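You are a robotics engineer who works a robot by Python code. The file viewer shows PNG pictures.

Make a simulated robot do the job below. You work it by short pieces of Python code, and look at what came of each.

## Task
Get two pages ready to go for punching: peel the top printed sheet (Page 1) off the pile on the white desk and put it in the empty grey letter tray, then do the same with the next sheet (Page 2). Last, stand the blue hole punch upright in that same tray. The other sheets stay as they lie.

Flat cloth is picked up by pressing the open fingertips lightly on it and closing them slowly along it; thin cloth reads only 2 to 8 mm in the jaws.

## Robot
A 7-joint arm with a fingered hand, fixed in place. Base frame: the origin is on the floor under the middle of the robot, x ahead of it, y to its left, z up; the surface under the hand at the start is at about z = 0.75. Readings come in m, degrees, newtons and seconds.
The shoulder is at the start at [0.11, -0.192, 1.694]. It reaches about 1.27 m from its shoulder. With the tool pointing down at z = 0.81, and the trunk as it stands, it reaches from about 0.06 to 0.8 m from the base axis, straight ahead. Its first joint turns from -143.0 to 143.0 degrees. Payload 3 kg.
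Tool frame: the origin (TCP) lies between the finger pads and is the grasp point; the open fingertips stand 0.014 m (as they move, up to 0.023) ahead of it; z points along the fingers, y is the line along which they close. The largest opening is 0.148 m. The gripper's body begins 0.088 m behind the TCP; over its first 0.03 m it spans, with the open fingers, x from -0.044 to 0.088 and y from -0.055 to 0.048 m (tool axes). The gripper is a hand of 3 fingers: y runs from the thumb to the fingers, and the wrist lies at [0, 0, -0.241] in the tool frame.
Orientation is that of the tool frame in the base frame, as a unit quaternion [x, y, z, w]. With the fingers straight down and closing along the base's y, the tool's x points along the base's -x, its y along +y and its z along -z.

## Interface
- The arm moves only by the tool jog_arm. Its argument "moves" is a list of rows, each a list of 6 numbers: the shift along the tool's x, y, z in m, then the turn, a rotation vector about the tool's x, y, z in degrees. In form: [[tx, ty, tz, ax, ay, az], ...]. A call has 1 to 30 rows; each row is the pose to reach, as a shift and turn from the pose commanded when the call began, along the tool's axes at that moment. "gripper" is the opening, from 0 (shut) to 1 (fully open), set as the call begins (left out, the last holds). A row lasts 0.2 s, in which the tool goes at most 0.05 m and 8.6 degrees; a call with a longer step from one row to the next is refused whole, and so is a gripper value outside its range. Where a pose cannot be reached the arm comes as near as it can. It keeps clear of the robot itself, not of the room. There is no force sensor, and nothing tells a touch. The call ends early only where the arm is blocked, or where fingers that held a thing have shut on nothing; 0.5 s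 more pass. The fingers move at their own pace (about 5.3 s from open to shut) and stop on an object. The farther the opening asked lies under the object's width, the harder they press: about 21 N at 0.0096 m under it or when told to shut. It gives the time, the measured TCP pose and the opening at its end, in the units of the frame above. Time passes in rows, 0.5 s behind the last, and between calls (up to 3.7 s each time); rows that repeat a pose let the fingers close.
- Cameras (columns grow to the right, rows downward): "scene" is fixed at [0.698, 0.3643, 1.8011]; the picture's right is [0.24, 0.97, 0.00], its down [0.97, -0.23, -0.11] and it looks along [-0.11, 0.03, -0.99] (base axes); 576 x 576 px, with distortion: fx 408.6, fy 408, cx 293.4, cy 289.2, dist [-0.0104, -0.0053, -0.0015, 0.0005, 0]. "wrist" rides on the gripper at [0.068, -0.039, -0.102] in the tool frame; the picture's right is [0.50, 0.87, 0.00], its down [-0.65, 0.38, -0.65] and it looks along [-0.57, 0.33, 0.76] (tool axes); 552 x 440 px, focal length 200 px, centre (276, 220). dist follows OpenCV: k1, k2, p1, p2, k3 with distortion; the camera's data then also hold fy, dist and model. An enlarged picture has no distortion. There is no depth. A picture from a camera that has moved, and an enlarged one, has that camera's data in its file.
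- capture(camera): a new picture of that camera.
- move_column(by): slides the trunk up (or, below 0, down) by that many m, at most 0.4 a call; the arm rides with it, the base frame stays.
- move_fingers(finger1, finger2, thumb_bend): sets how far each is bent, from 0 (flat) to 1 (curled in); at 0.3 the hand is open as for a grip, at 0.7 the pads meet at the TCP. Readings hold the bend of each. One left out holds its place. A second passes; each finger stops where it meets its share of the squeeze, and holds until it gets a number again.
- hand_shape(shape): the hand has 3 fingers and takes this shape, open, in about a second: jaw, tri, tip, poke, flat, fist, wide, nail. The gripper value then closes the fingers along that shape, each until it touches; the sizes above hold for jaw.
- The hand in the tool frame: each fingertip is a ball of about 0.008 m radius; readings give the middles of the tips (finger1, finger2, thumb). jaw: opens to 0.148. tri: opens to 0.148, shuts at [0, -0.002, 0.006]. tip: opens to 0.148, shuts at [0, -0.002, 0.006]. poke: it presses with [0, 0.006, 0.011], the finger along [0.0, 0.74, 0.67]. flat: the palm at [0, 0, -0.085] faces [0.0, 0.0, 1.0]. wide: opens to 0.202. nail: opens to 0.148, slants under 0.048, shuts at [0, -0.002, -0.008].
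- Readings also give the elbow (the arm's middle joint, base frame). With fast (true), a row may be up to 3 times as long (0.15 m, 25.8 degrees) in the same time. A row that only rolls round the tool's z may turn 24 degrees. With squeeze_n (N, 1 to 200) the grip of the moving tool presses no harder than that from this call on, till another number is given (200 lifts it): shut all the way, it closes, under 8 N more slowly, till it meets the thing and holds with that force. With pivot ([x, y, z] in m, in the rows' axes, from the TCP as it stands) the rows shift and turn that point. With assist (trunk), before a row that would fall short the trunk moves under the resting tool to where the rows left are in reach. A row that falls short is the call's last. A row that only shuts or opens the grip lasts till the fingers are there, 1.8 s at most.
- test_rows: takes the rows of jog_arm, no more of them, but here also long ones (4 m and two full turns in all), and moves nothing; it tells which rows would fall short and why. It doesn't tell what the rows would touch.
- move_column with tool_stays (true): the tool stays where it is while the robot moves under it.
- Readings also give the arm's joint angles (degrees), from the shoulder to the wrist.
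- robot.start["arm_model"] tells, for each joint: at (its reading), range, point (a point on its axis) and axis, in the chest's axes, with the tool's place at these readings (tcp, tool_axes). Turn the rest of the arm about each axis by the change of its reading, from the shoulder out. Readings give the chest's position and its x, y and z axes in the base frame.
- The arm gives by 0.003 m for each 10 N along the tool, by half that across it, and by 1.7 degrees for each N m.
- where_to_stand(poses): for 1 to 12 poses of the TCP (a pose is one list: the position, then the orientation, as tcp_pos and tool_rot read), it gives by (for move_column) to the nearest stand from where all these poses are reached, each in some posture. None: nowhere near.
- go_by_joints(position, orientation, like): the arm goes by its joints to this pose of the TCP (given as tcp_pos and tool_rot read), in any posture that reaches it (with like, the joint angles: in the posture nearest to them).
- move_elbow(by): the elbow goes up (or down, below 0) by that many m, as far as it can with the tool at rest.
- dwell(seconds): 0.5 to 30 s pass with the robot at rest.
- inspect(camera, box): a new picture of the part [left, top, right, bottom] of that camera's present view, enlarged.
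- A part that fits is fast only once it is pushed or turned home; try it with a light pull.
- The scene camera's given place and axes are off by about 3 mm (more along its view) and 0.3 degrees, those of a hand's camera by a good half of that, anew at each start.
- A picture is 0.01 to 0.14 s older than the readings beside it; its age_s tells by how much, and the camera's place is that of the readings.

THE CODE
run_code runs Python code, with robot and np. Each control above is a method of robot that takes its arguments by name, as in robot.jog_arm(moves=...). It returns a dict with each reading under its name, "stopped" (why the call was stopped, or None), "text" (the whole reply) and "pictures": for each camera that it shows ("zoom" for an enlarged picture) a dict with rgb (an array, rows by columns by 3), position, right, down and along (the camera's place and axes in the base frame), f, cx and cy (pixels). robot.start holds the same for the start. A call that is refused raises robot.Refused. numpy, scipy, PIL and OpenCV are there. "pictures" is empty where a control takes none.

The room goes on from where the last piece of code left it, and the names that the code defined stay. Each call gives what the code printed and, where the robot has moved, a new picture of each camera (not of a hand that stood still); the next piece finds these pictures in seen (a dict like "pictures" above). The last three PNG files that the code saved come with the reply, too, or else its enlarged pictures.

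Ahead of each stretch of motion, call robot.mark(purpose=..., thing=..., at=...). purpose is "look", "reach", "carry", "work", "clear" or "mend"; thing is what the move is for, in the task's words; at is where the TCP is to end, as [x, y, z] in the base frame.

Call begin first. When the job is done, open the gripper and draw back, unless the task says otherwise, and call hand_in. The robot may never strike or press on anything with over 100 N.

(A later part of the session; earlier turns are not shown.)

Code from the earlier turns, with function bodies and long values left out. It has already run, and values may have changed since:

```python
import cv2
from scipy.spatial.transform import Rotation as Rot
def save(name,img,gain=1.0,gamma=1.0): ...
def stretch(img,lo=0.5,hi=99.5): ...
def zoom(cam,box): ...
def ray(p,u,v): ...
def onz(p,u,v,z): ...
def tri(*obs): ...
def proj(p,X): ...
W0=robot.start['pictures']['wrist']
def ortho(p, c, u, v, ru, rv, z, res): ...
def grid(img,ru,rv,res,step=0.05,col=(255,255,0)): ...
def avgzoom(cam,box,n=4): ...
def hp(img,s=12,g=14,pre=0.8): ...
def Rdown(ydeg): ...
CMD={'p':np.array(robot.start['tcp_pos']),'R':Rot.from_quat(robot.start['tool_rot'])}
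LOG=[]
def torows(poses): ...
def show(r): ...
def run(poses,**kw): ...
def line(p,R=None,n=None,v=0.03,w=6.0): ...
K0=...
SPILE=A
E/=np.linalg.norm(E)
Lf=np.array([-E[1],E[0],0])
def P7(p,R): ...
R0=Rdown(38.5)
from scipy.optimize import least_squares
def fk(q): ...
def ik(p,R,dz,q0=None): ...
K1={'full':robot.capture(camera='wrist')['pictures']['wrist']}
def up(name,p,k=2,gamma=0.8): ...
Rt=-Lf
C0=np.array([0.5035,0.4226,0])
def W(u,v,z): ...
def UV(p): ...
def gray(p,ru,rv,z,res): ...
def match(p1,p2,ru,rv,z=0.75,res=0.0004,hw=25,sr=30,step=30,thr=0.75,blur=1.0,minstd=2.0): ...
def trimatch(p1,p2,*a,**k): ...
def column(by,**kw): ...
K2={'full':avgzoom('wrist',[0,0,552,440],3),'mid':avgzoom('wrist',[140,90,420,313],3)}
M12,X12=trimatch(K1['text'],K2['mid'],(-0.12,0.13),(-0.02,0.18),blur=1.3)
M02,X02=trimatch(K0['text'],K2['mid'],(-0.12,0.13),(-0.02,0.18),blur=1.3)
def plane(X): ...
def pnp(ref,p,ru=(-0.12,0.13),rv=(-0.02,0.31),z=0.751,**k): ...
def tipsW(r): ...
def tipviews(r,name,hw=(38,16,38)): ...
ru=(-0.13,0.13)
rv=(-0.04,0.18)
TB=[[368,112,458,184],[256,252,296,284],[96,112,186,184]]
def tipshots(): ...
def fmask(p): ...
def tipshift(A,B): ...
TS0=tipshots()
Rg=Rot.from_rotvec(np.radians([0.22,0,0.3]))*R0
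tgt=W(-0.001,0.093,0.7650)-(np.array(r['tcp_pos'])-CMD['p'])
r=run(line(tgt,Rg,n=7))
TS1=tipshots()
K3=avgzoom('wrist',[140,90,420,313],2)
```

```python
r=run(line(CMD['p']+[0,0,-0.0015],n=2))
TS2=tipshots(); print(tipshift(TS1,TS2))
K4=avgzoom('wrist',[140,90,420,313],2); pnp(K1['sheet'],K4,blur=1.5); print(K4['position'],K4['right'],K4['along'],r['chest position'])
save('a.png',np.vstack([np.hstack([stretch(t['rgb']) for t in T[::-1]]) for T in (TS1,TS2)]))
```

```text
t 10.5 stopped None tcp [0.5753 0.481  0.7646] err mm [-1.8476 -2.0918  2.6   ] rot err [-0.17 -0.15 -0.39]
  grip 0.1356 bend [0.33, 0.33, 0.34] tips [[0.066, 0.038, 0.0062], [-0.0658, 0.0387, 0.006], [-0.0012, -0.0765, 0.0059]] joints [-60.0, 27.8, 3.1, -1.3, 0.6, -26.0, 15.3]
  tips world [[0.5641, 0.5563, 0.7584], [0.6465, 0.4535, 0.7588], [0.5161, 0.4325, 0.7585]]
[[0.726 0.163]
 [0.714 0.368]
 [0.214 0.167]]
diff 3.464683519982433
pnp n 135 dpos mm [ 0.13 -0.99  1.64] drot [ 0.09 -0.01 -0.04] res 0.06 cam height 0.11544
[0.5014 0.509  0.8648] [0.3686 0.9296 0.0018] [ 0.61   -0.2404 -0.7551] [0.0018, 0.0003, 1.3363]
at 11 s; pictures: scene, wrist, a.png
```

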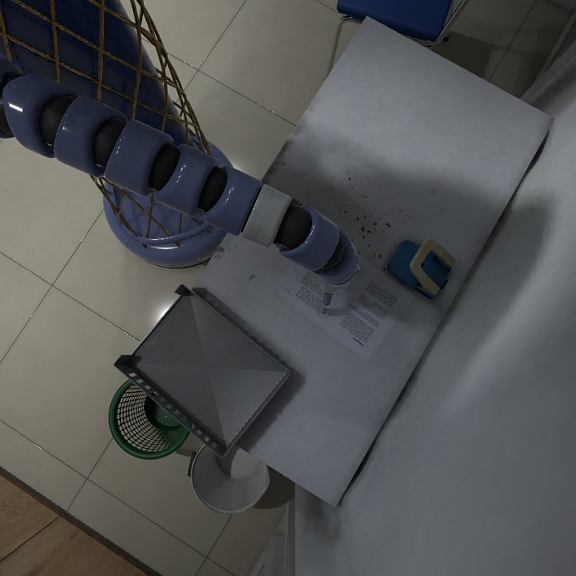

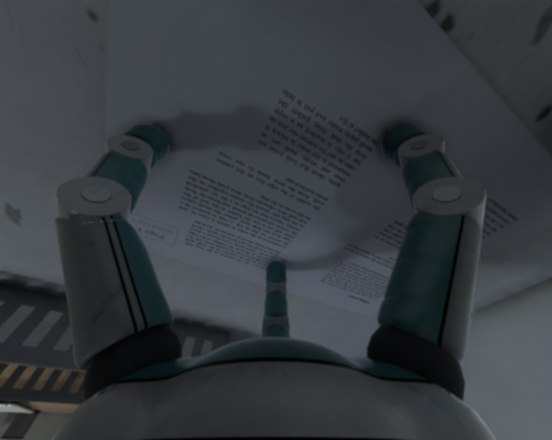

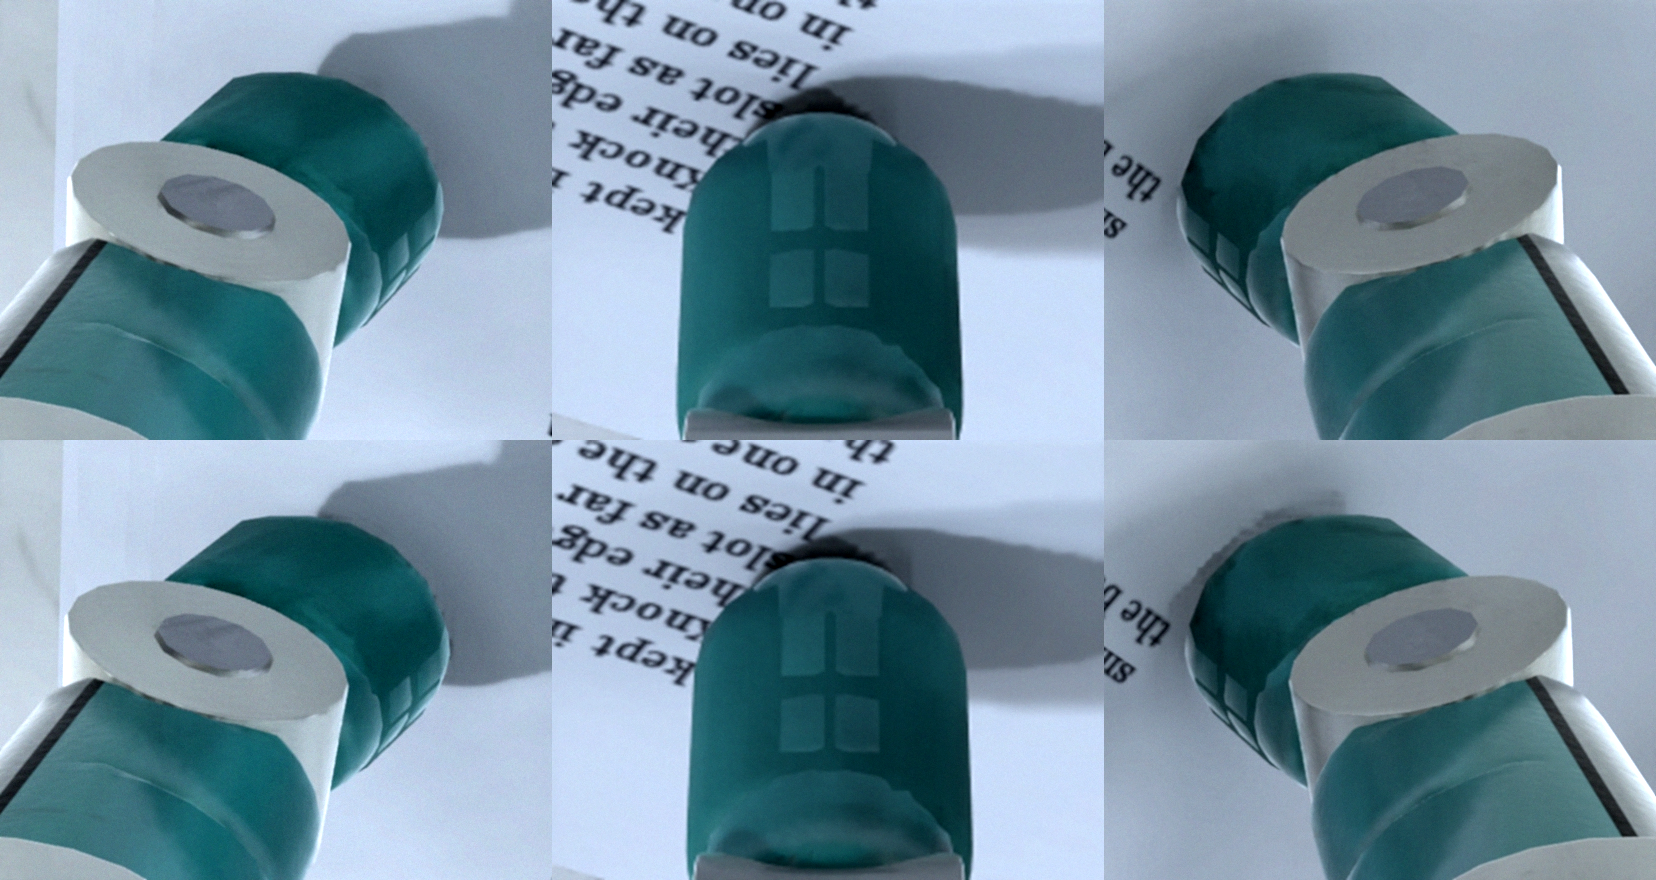

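```python
robot.mark(purpose='work',thing='top printed sheet (Page 1)',at=[0.576,0.481,0.764])
def fing(**kw):
    r=robot.move_fingers(**kw); LOG.append((CMD['p'].copy(),CMD['R'],kw,r)); show(r); return r
r=fing(thumb_bend=0.46); print(r['text'])
K5=avgzoom('wrist',[60,0,480,335],2); up('a.png',K5)
S5=avgzoom('scene',[265,215,420,370],2); up('b.png',S5,1.5)
```

```text
t 12.0 stopped None tcp [0.5753 0.4801 0.7657] err mm [-1.8476 -2.9918  3.7   ] rot err [-0.27  0.15 -0.39]
  grip 0.0996 bend [0.33, 0.33, 0.39] tips [[0.066, 0.038, 0.0062], [-0.0667, 0.0374, 0.006], [0.0, -0.0552, 0.0065]] joints [-59.6, 27.4, 2.9, -0.6, 0.8, -26.7, 15.3]
  tips world [[0.5641, 0.5554, 0.7595], [0.646, 0.4511, 0.7595], [0.532, 0.4458, 0.7593]]
time_s: 12.0
tcp_pos: [0.5753, 0.4801, 0.7657]
tool_rot: [0.435, 0.9, -0.001, -0.001]
grip_width: 0.0996
shape: fingers
bend: [0.33, 0.33, 0.39]
fingertips: [[0.066, 0.038, 0.0062], [-0.0667, 0.0374, 0.006], [0.0, -0.0552, 0.0065]]
joint angles: [-59.6, 27.4, 2.9, -0.6, 0.8, -26.7, 15.3]
elbow: [0.4287, 0.283, 1.1507]
trunk travel left (down, up): [-0.54, 0.35]
chest position: [0.0018, 0.0002, 1.3362]
chest axes: [[1.0, 0.0, -0.0012], [0.0, 1.0, -0.0005], [0.0012, 0.0005, 1.0]]
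diff 3.704530357927097
diff 0.8059865692515432
at 13 s; pictures: scene, wrist, a.png, b.png
```

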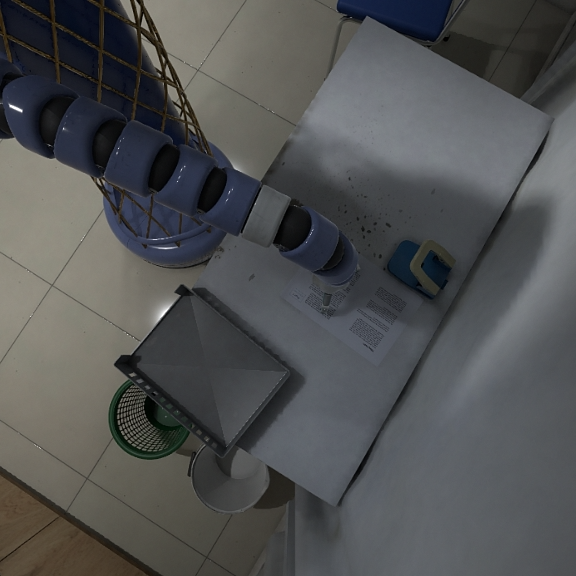

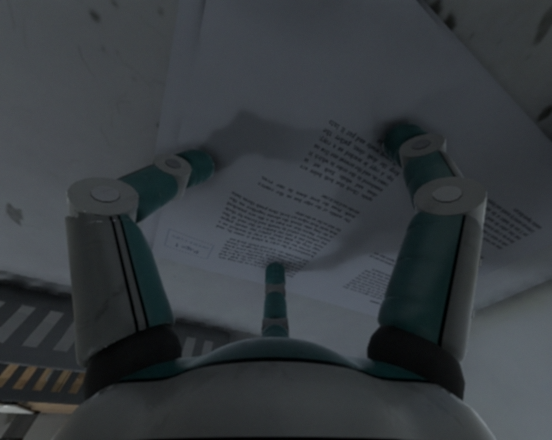

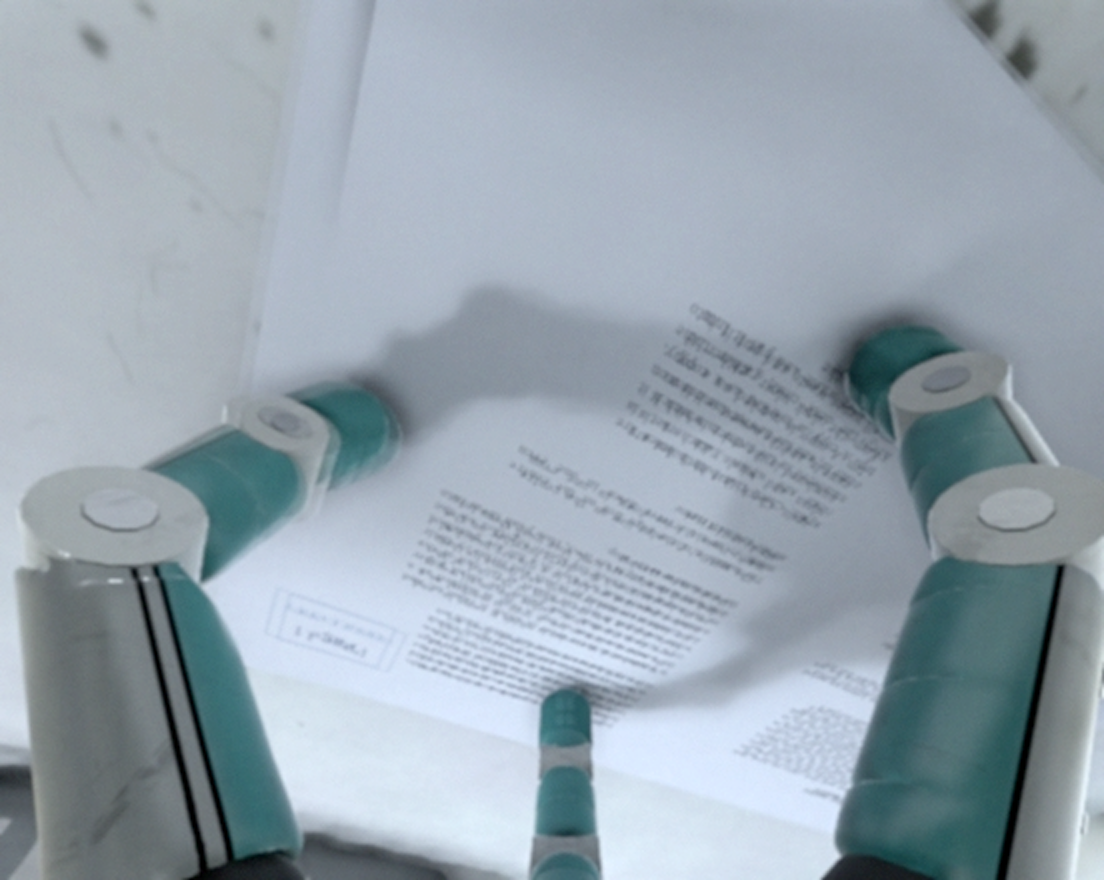

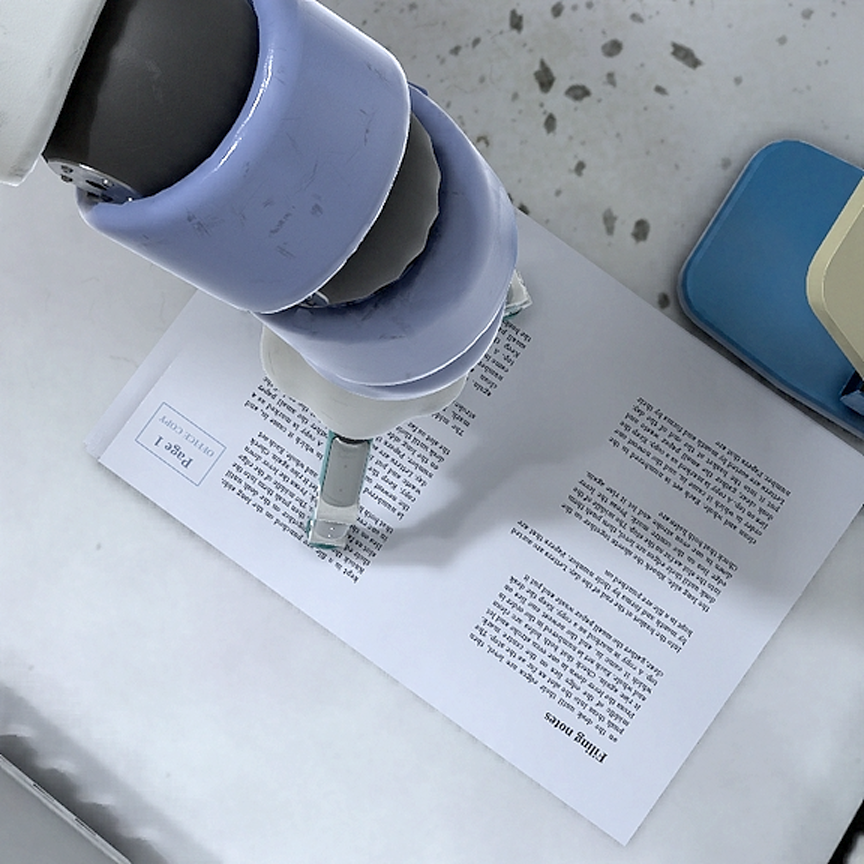

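```python
K5=avgzoom('wrist',[0,0,552,440],3)
S5=avgzoom('scene',[265,215,430,380],3)
ru=(-0.16,0.16); rv=(-0.04,0.36)
save('a.png',np.hstack([grid(stretch(ortho(p,C0+o,Rt,E,ru,rv,.751,0.0005),10,99.9),ru,rv,0.0005) for p,o in ((K5,0),(S5,np.array([0.0085,0.0022,0])))]))
a=avgzoom('scene',[270,272,315,317],4); b=avgzoom('scene',[350,335,395,380],4); c=avgzoom('scene',[395,280,440,325],4)
save('b.png',np.hstack([stretch(x['rgbf']) for x in (a,b,c)]))
d=avgzoom('wrist',[120,0,280,170],3); up('c.png',d)
K5m=avgzoom('wrist',[170,100,450,323],2)
```

```text
diff 4.677979523495828
diff 0.80761618280607
diff 0.8075538917824074
diff 0.8073509436085391
diff 0.8065783339763375
diff 0.8712176108915239
diff 0.7999080478700044
at 13 s; pictures: a.png, b.png, c.png
```

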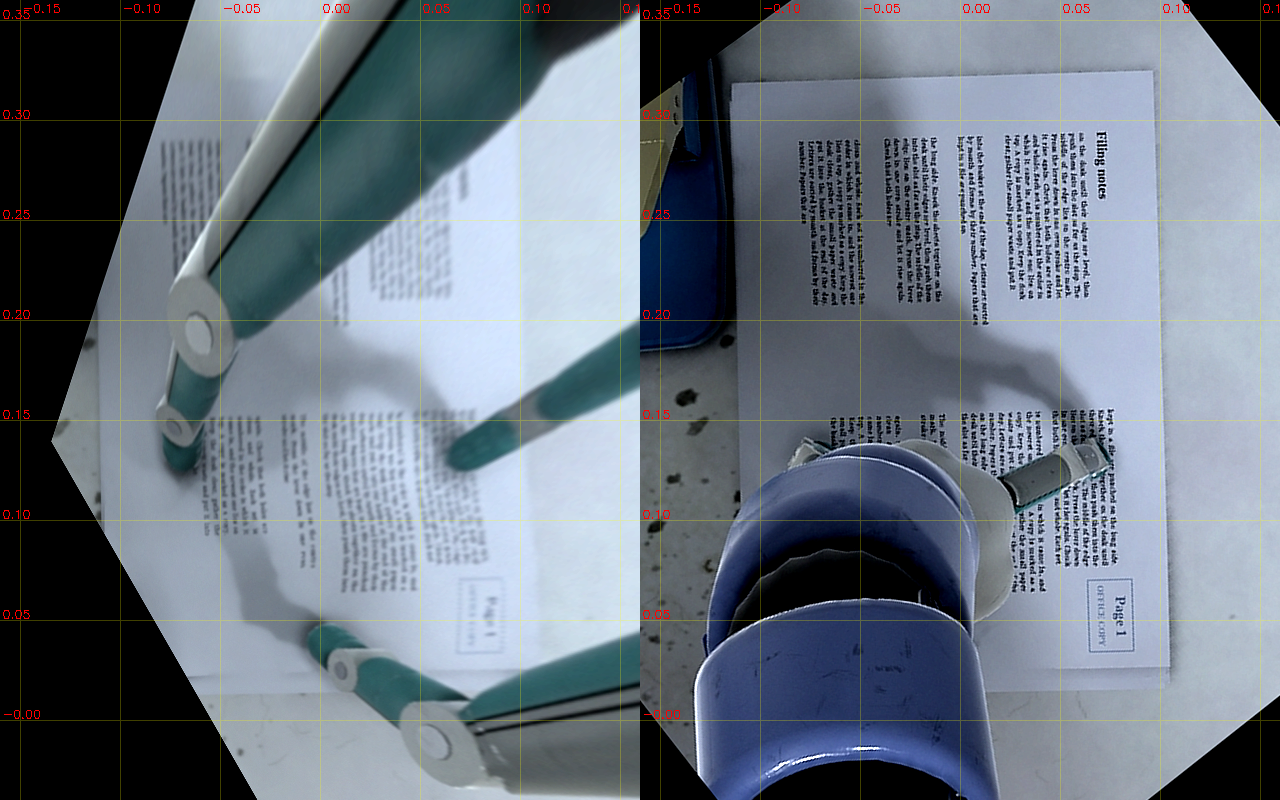

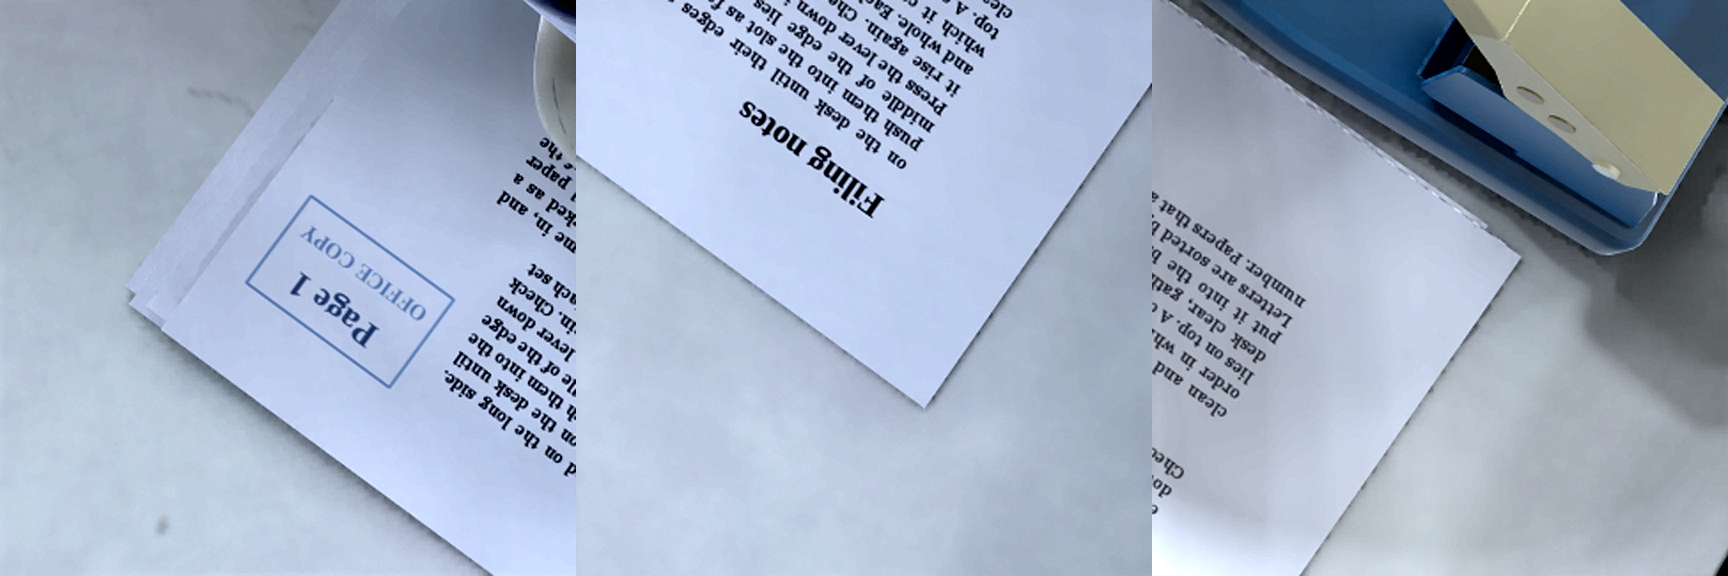

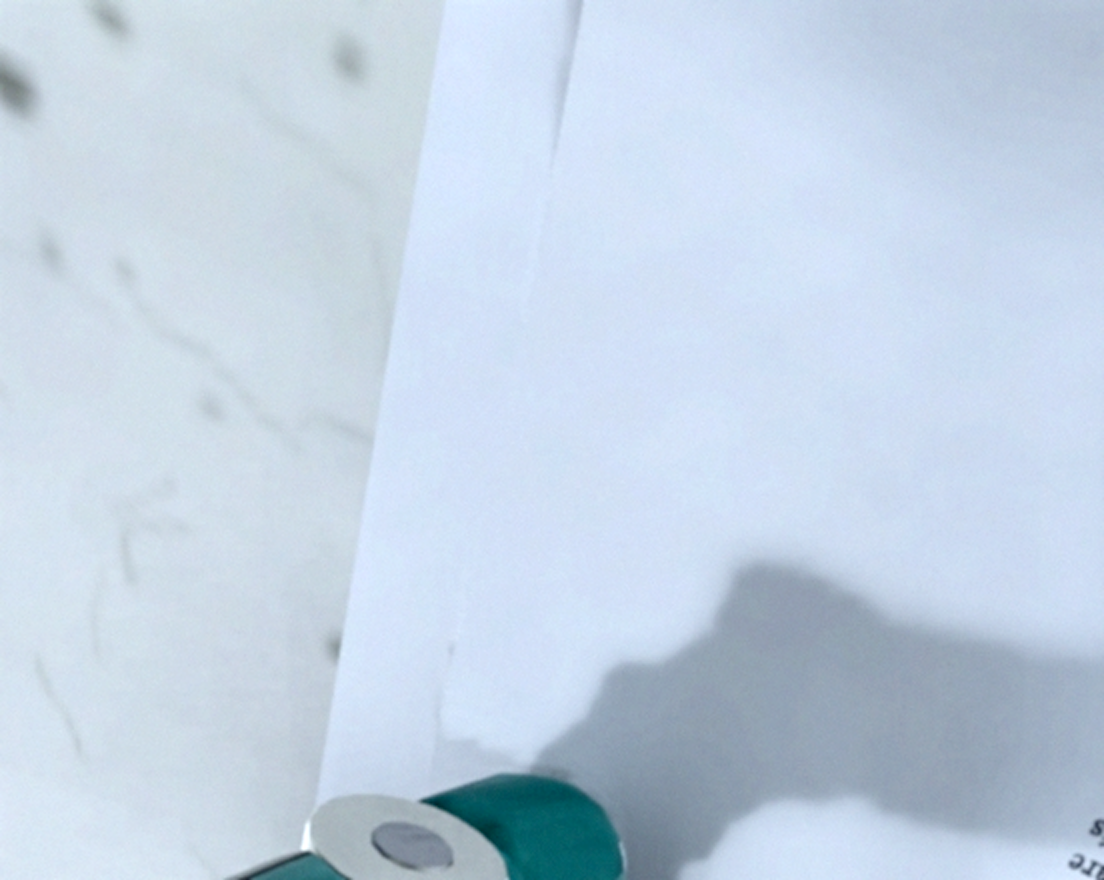

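```python
c=robot.capture(camera='wrist'); print(c['text'], list(c.keys()))
def toolcam(p):
    q=dict(p); q.update(position=np.array([0.068,-0.039,-0.102]),right=np.array([0.5,0.8660,0]),down=np.array([-0.6556,0.3785,-0.6534]),along=np.array([-0.5659,0.3267,0.757])); return q
def onplane(p,u,v,n,d):
    o,r_=ray(p,u,v); n=np.array(n,float); return o+r_*(d-o@n)/(r_@n)
TC=toolcam(W0)
for nm,pts in (('g1',[(112,194),(122,142)]),('g.92',[(98,195),(131,145)]),('now',[(103,193),(176,165)])):
    print(nm,[onplane(TC,*q,[1,0,0],0.0095)[1:].round(4) for q in pts])
ref=dict(K1['sheet']); Rz=Rot.from_rotvec([0,0,np.radians(1.3)]); cc=W(0,0.145,0)
ref.update(position=cc+Rz.apply(ref['position']-cc)+E*0.029-Rt*0.0035,right=Rz.apply(ref['right']),down=Rz.apply(ref['down']),along=Rz.apply(ref['along']))
pnp(ref,K5m,blur=1.5); print(K5m['position'],K5m['right'],K5m['along'])
up('a.png',K5)
```

```text
taken ['stopped', 'text', 'taken', 'pictures']
g1 [array([-0.0673, -0.0467]), array([-0.0799, -0.0169])]
g.92 [array([-0.0698, -0.0491]), array([-0.0768, -0.0161])]
now [array([-0.0693, -0.0476]), array([-0.0582, -0.0158])]
pnp n 95 dpos mm [ 0.08 -2.62 -1.23] drot [ 1.47 -0.15  0.03] res 0.5 cam height 0.11467
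[0.5019 0.5089 0.8669] [0.3678 0.9299 0.0009] [ 0.6081 -0.2398 -0.7568]
at 13 s; pictures: a.png
```

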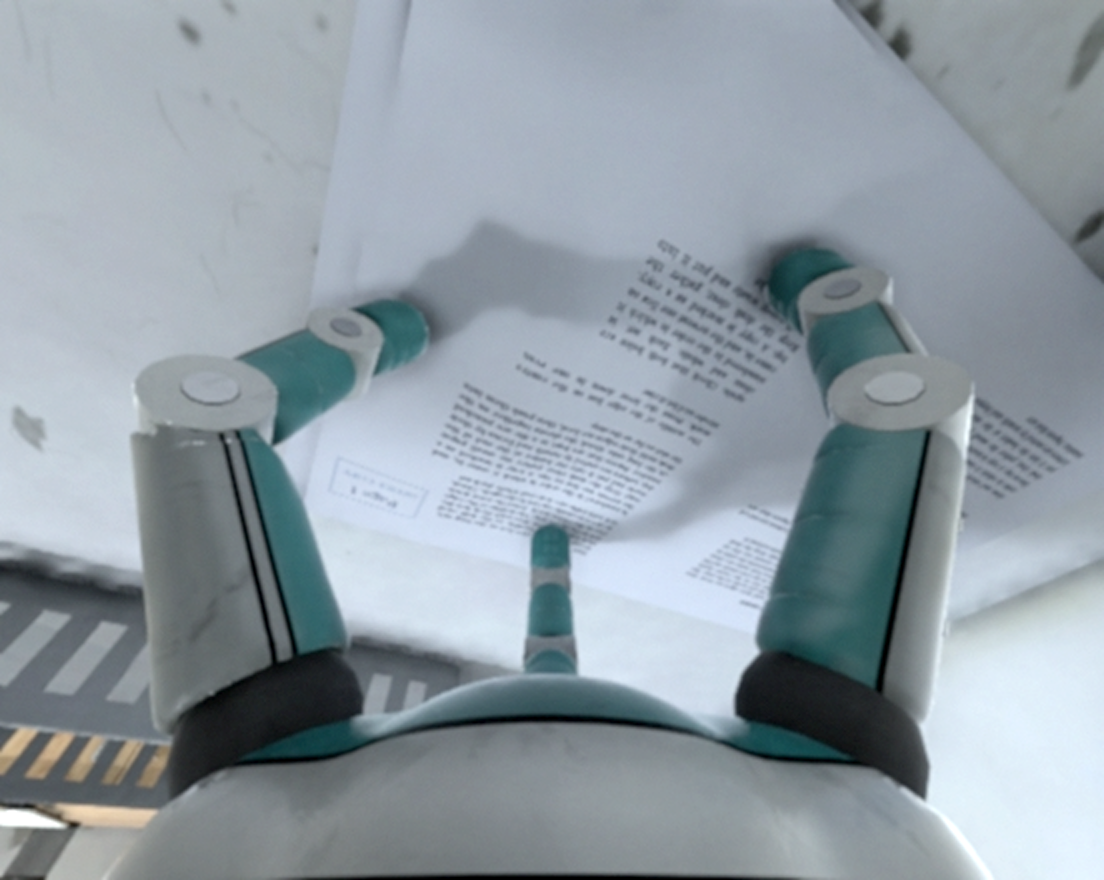

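```python
def fixs(p):
    # scene camera brought into line with the wrist camera near the pile
    q=dict(p); Rz=Rot.from_rotvec([0,0,np.radians(-0.21)]); c=np.array([0.502,0.509,0.751])
    q.update(position=c+Rz.apply(np.array(p['position'])-c)-np.array([0.0086,0.0025,0]),right=Rz.apply(p['right']),down=Rz.apply(p['down']),along=Rz.apply(p['along'])); return q
M,X=trimatch(fixs(SPILE),K2['mid'],(-0.12,0.13),(-0.02,0.31),z=.751,minstd=1)
def hmap(S,K,name,ru=(-0.12,0.13),rv=(-0.02,0.33),**k):
    M,X=trimatch(fixs(S),K,ru,rv,z=.751,minstd=1,hw=15,step=25,**k)
    im=stretch(ortho(fixs(S),C0,Rt,E,ru,rv,.751,0.0003),10,99.9).copy()
    for u in UV(X): cv2.putText(im,'%.1f'%((u[2]-.751)*1000),(int((u[0]-ru[0])/0.0003)-12,int((rv[1]-u[1])/0.0003)),0,0.42,(255,0,0),1)
    save(name,im); return UV(X)
U=hmap(S5,K5m,'a.png')
import matplotlib; matplotlib.use('Agg')
```

```text
164 z med 0.7509 sd 0.001 res 0.0001 at [0.0372 0.1384 0.7508]
122 z med 0.7513 sd 0.002 res 0.0002 at [0.0558 0.1573 0.7522]
Traceback (most recent call last):
  File "code21", line 13, in <module>
    import matplotlib; matplotlib.use('Agg')
    ^^^^^^^^^^^^^^^^^
ModuleNotFoundError: No module named 'matplotlib'
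at 13 s; pictures: a.png
```

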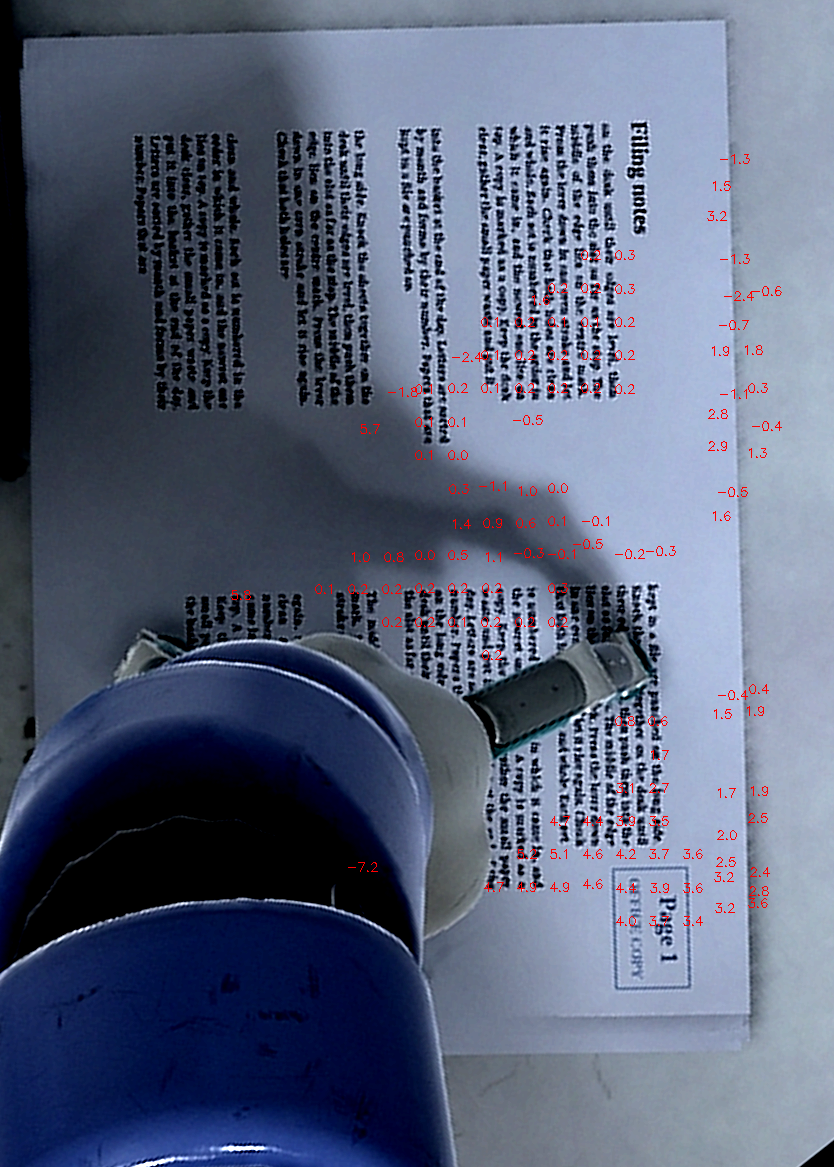

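```python
pnp(ref,K5m,rv=(0.105,0.33),blur=1.5)
TS3=tipshots(); print(tipshift(TS1,TS3)[:2])
robot.mark(purpose='mend',thing='pile of sheets',at=[0.576,0.481,0.764])
r=fing(thumb_bend=0.33)
def state(name='a.png',ru=(-0.16,0.16),rv=(-0.05,0.35)):
    zoom('wrist',[0,0,552,440])
    S=avgzoom('scene',[260,210,430,380],2); K=avgzoom('wrist',[0,0,552,440],2)
    save(name,np.hstack([grid(stretch(ortho(p,C0,Rt,E,ru,rv,.751,0.0005),10,99.9),ru,rv,0.0005) for p in (K,fixs(S))]))
    return S,K
```

```text
pnp n 51 dpos mm [ 0.4   0.12 -0.36] drot [ 0.13 -0.02  0.02] res 0.11 cam height 0.11554
[[ 1.362 -0.065]
 [-0.171  1.397]]
t 14.0 stopped None tcp [0.5757 0.4816 0.7647] err mm [-1.4476 -1.4918  2.7   ] rot err [-0.17  0.1   0.02]
  grip 0.116 bend [0.33, 0.33, 0.34] tips [[0.066, 0.038, 0.0062], [-0.0667, 0.0374, 0.006], [0.0003, -0.0743, 0.0065]] joints [-58.5, 27.6, 2.2, -0.9, 0.7, -26.4, 15.2]
  tips world [[0.5639, 0.5568, 0.7586], [0.6466, 0.4531, 0.7585], [0.5176, 0.4353, 0.7583]]
at 14 s; pictures: scene, wrist, 138_zoom.png, 139_zoom.png, 140_zoom.png
```

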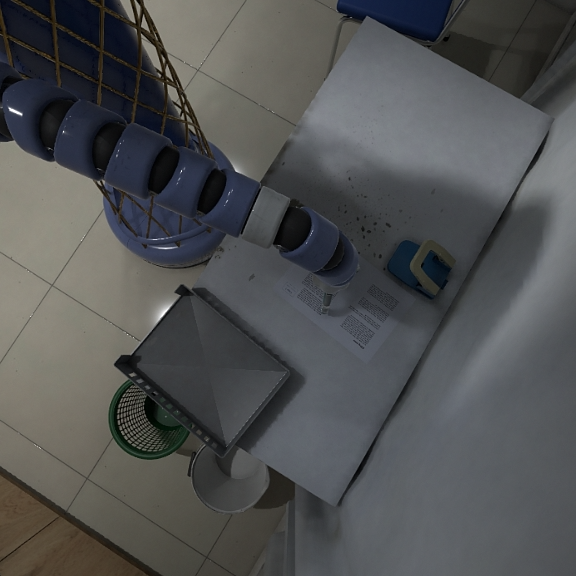

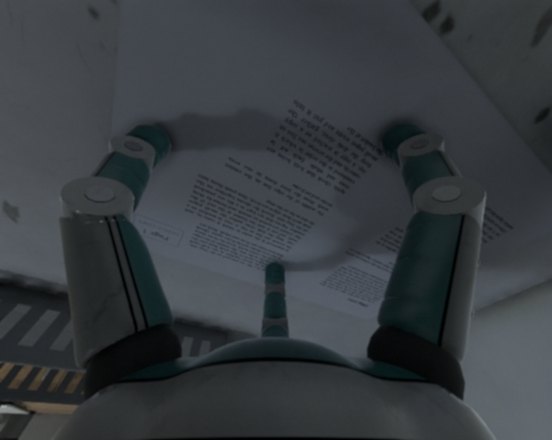

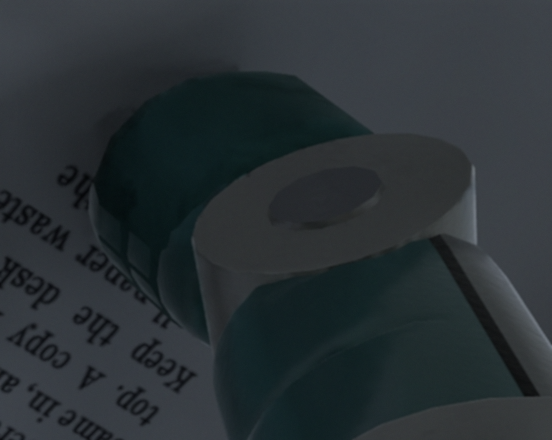

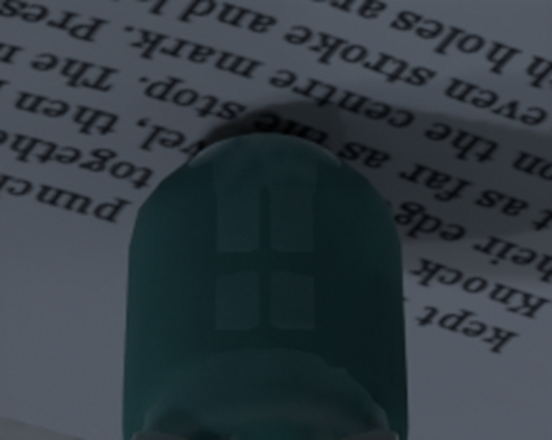

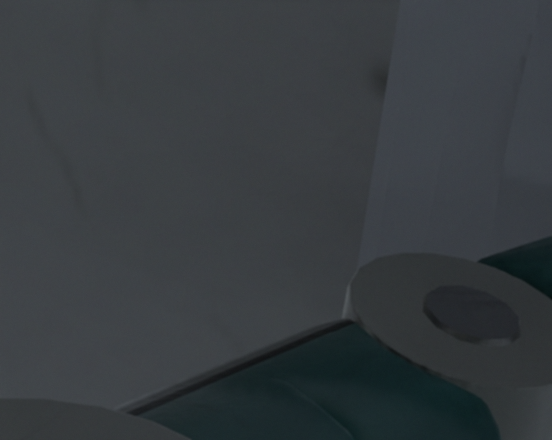

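```python
S6,K6=state()
K6m=avgzoom('wrist',[140,90,420,313],2); pnp(K1['sheet'],K6m,blur=1.5); print(K6m['position'],K6m['right'],K6m['along'])
TS4=tipshots(); print(tipshift(TS1,TS4))
a=avgzoom('scene',[265,265,310,310],4); b=avgzoom('scene',[345,330,390,375],4); c=avgzoom('scene',[390,275,435,320],4)
save('b.png',np.hstack([stretch(x['rgbf']) for x in (a,b,c)]))
```

```text
diff 0.8056188512731481
diff 6.592857927097057
diff 2.9486015041721565
pnp n 134 dpos mm [-6.4  -5.35  0.45] drot [ 0.07 -0.04  0.79] res 0.07 cam height 0.11595
[0.5024 0.5093 0.8665] [ 0.3589  0.9334 -0.0001] [ 0.6083 -0.2339 -0.7585]
[[ 0.526 -0.304]
 [-0.442  1.355]
 [ 1.169  0.262]]
diff 0.8057896492412552
diff 0.8056982220936214
diff 0.8080994405864198
at 14 s; pictures: a.png, b.png
```

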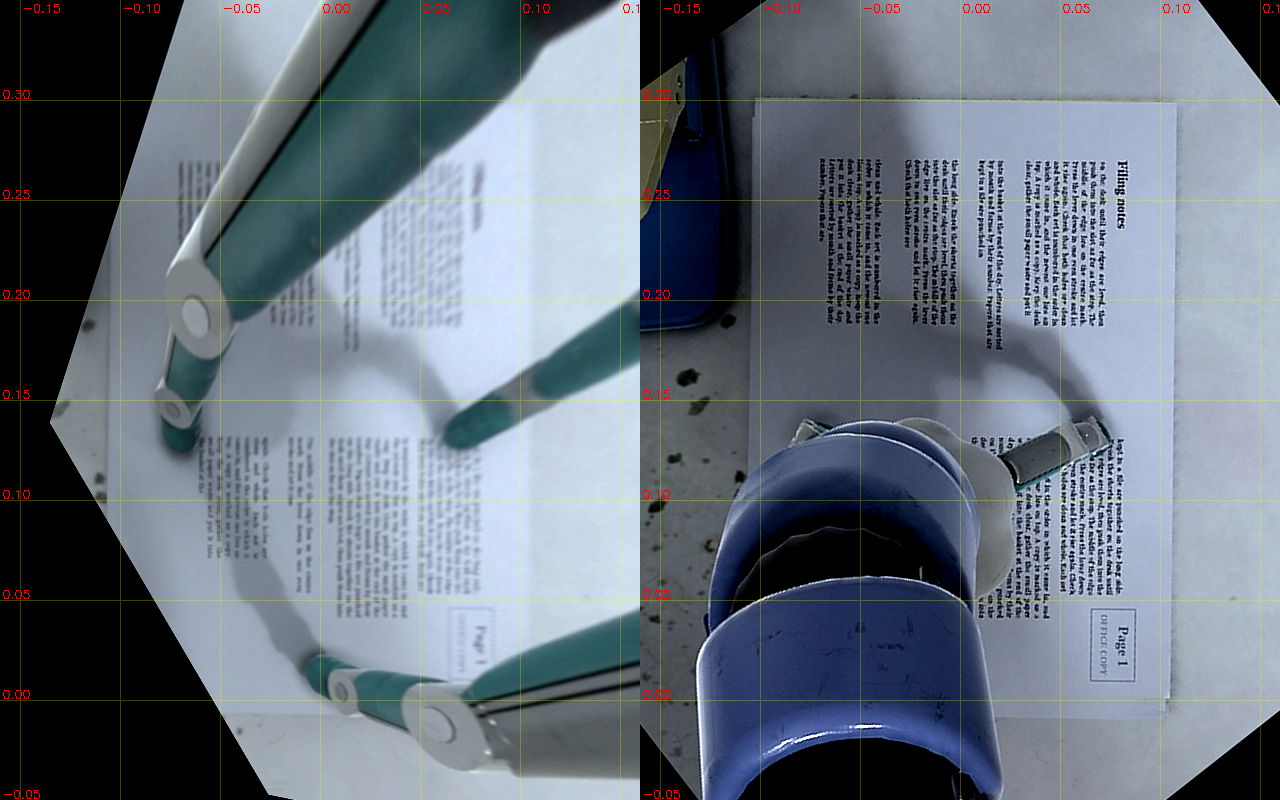

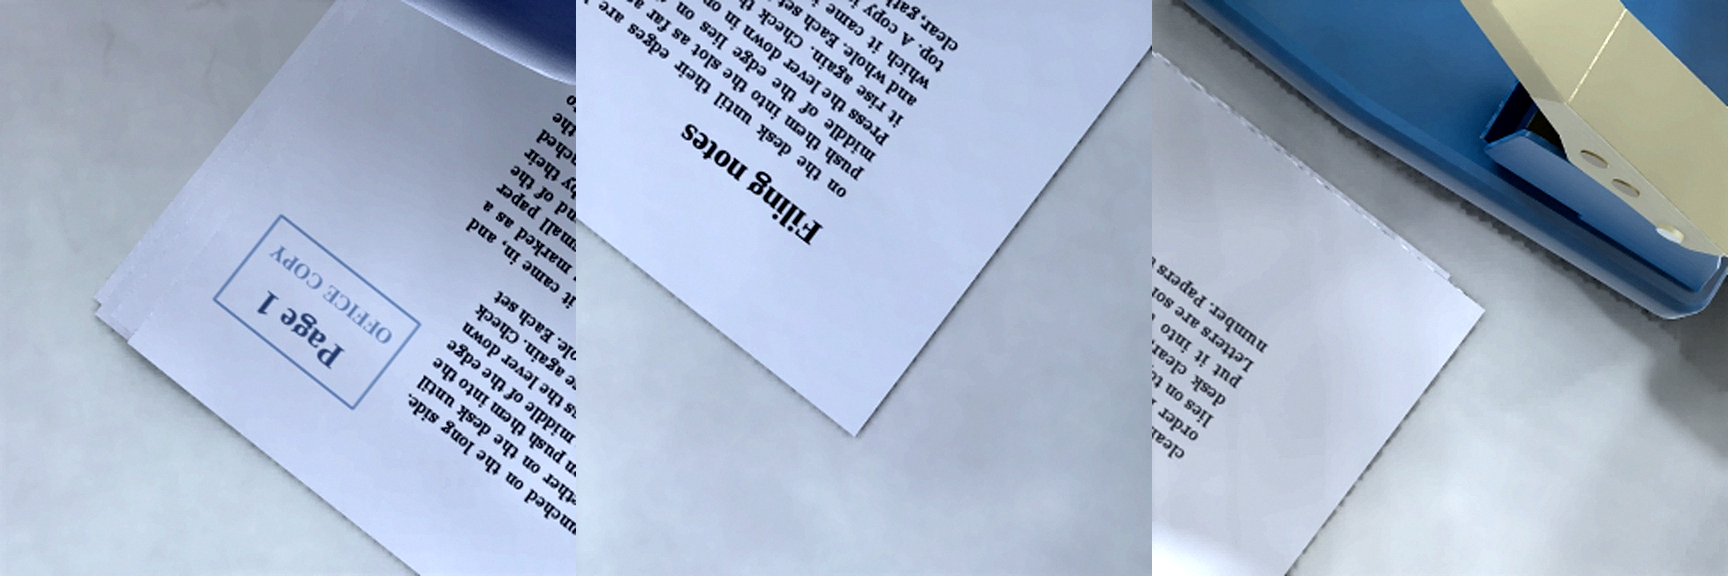

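```python
RC=np.array([[0.5,0.8660,0],[-0.6556,0.3785,-0.6534],[-0.5659,0.3267,0.757]]).T; PC=np.array([0.068,-0.039,-0.102])
def truetool(p,x):
    Rw=Rot.from_rotvec(x[3:]).as_matrix()@np.array([p['right'],p['down'],p['along']]).T
    Rtool=Rot.from_matrix(Rw@RC.T); return np.array(p['position'])+x[:3]-Rtool.apply(PC),Rtool
def nomtips(g):
    r_=0.008+0.074*np.array(g,float)*np.ones(3); return np.array([[.866*r_[0],.5*r_[0],.006],[-.866*r_[1],.5*r_[1],.006],[0,-r_[2],.006]])
for nm,p,rf,rv_,g_ in (('K2',K2['mid'],K1['sheet'],(-0.02,0.31),.92),('K3',K3,K1['sheet'],(-0.02,0.31),.92),('K4',K4,K1['sheet'],(-0.02,0.31),.92),('K5',K5m,ref,(0.105,0.33),(.92,.92,.6)),('K6',K6m,K1['sheet'],(-0.02,0.31),.92)):
    x=pnp(rf,p,rv=rv_,blur=1.5); P,R=truetool(p,x)
    print(nm,'tcp',UV(P),'gaps mm',((P+R.apply(nomtips(g_)))[:,2]-0.759)*1000)
save('a.png',np.vstack([np.hstack([stretch(t['rgb']) for t in T[::-1]]) for T in (TS1,TS4)]))
```

```text
pnp n 157 dpos mm [-0.24 -0.19 -0.02] drot [-0.02 -0.03 -0.04] res 0.05 cam height 0.14598
K2 tcp [0.0007 0.0917 0.7953] gaps mm [29.8615 30.5506 30.4026]
pnp n 135 dpos mm [-0.45 -0.78 -0.06] drot [ 0.07 -0.05 -0.11] res 0.05 cam height 0.11634
K3 tcp [-0.      0.0916  0.7656] gaps mm [0.6131 0.8503 0.3355]
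pnp n 135 dpos mm [ 0.13 -0.99  1.64] drot [ 0.09 -0.01 -0.04] res 0.06 cam height 0.11544
K4 tcp [0.0001 0.0908 0.7646] gaps mm [-0.2435 -0.1658 -0.6757]
pnp n 51 dpos mm [ 0.4   0.12 -0.36] drot [ 0.13 -0.02  0.02] res 0.11 cam height 0.11554
K5 tcp [-0.0005  0.0921  0.7645] gaps mm [-0.2581 -0.4885 -0.618 ]
pnp n 134 dpos mm [-6.4  -5.35  0.45] drot [ 0.07 -0.04  0.79] res 0.07 cam height 0.11595
K6 tcp [-0.0014  0.0853  0.7648] gaps mm [-0.0394 -0.361  -0.2199]
at 14 s; pictures: a.png
```

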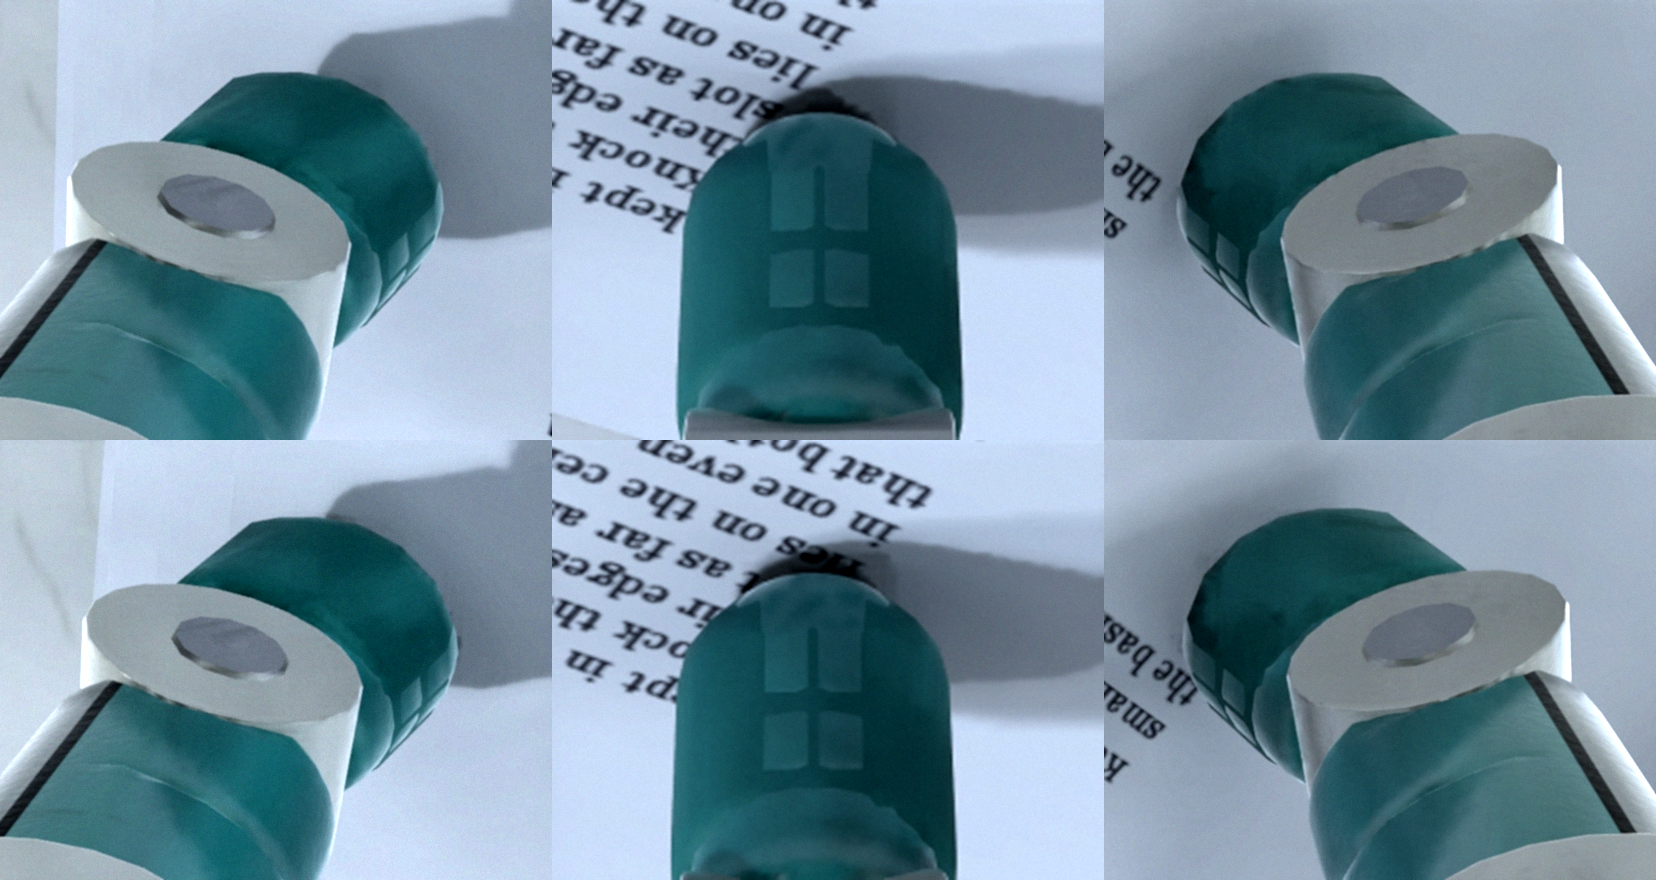

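```python
robot.mark(purpose='work',thing='top printed sheet (Page 1)',at=[0.576,0.481,0.763])
r=run(line(CMD['p']+[0,0,-0.0013],Rot.from_rotvec(Lf*np.radians(0.35))*CMD['R'],n=2))
zoom('wrist',[0,0,552,440])
def gaps(rf=None,g=.92,rv=(-0.02,0.31)):
    p=avgzoom('wrist',[140,90,420,313],2); x=pnp(rf or K1['sheet'],p,rv=rv,blur=1.5); P,R=truetool(p,x)
    print('tcp',UV(P),'gaps mm',((P+R.apply(nomtips(g)))[:,2]-0.759)*1000); return p
K7m=gaps(); TS5=tipshots(); print(tipshift(TS1,TS5))
r=fing(thumb_bend=0.40)
S8,K8=state(); up('b.png',K8)
K8m=gaps(g=(.92,.92,.75),rv=(0.105,0.33))
U=hmap(S8,K8m,'c.png',sr=50)
```

```text
t 15.4 stopped None tcp [0.5755 0.4812 0.7643] err mm [-1.6476 -1.8918  3.6   ] rot err [-0.26 -0.02  0.02]
  grip 0.1165 bend [0.33, 0.33, 0.33] tips [[0.066, 0.038, 0.0062], [-0.0675, 0.0382, 0.0052], [-0.0006, -0.0762, 0.0057]] joints [-55.3, 26.3, 0.0, 1.3, 0.2, -28.1, 16.4]
  tips world [[0.5637, 0.5564, 0.7578], [0.6476, 0.4525, 0.7589], [0.5165, 0.4329, 0.7591]]
diff 2.803046772068511
pnp n 134 dpos mm [-6.11 -5.91 -0.56] drot [ 0.07 -0.01  1.1 ] res 0.09 cam height 0.11594
tcp [-0.0013  0.0854  0.7646] gaps mm [-0.3711 -0.7007 -0.0779]
[[ 0.817 -0.563]
 [-0.498  1.364]
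 [ 0.608 -0.082]]
t 16.9 stopped None tcp [0.5752 0.4808 0.7641] err mm [-1.9476 -2.2918  3.4   ] rot err [-0.16 -0.07  0.02]
  grip 0.1063 bend [0.33, 0.33, 0.38] tips [[0.066, 0.038, 0.0062], [-0.0675, 0.0382, 0.0052], [0.0002, -0.0632, 0.0046]] joints [-55.2, 25.9, 0.0, 2.0, 0.1, -28.6, 16.4]
  tips world [[0.5634, 0.556, 0.7577], [0.6473, 0.4521, 0.7587], [0.5258, 0.4413, 0.7598]]
diff 0.8064627941743827
diff 3.5907128348704433
diff 1.1306982872200264
pnp n 55 dpos mm [-6.31 -6.49 -0.77] drot [ 0.19 -0.04  1.19] res 0.08 cam height 0.11553
tcp [-0.0011  0.0847  0.7643] gaps mm [-0.5818 -1.006  -0.6578]
84 z med 0.7512 sd 0.0039 res 0.0006 at [0.0352 0.1886 0.7505]
at 17 s; pictures: scene, wrist, a.png, b.png, c.png
```

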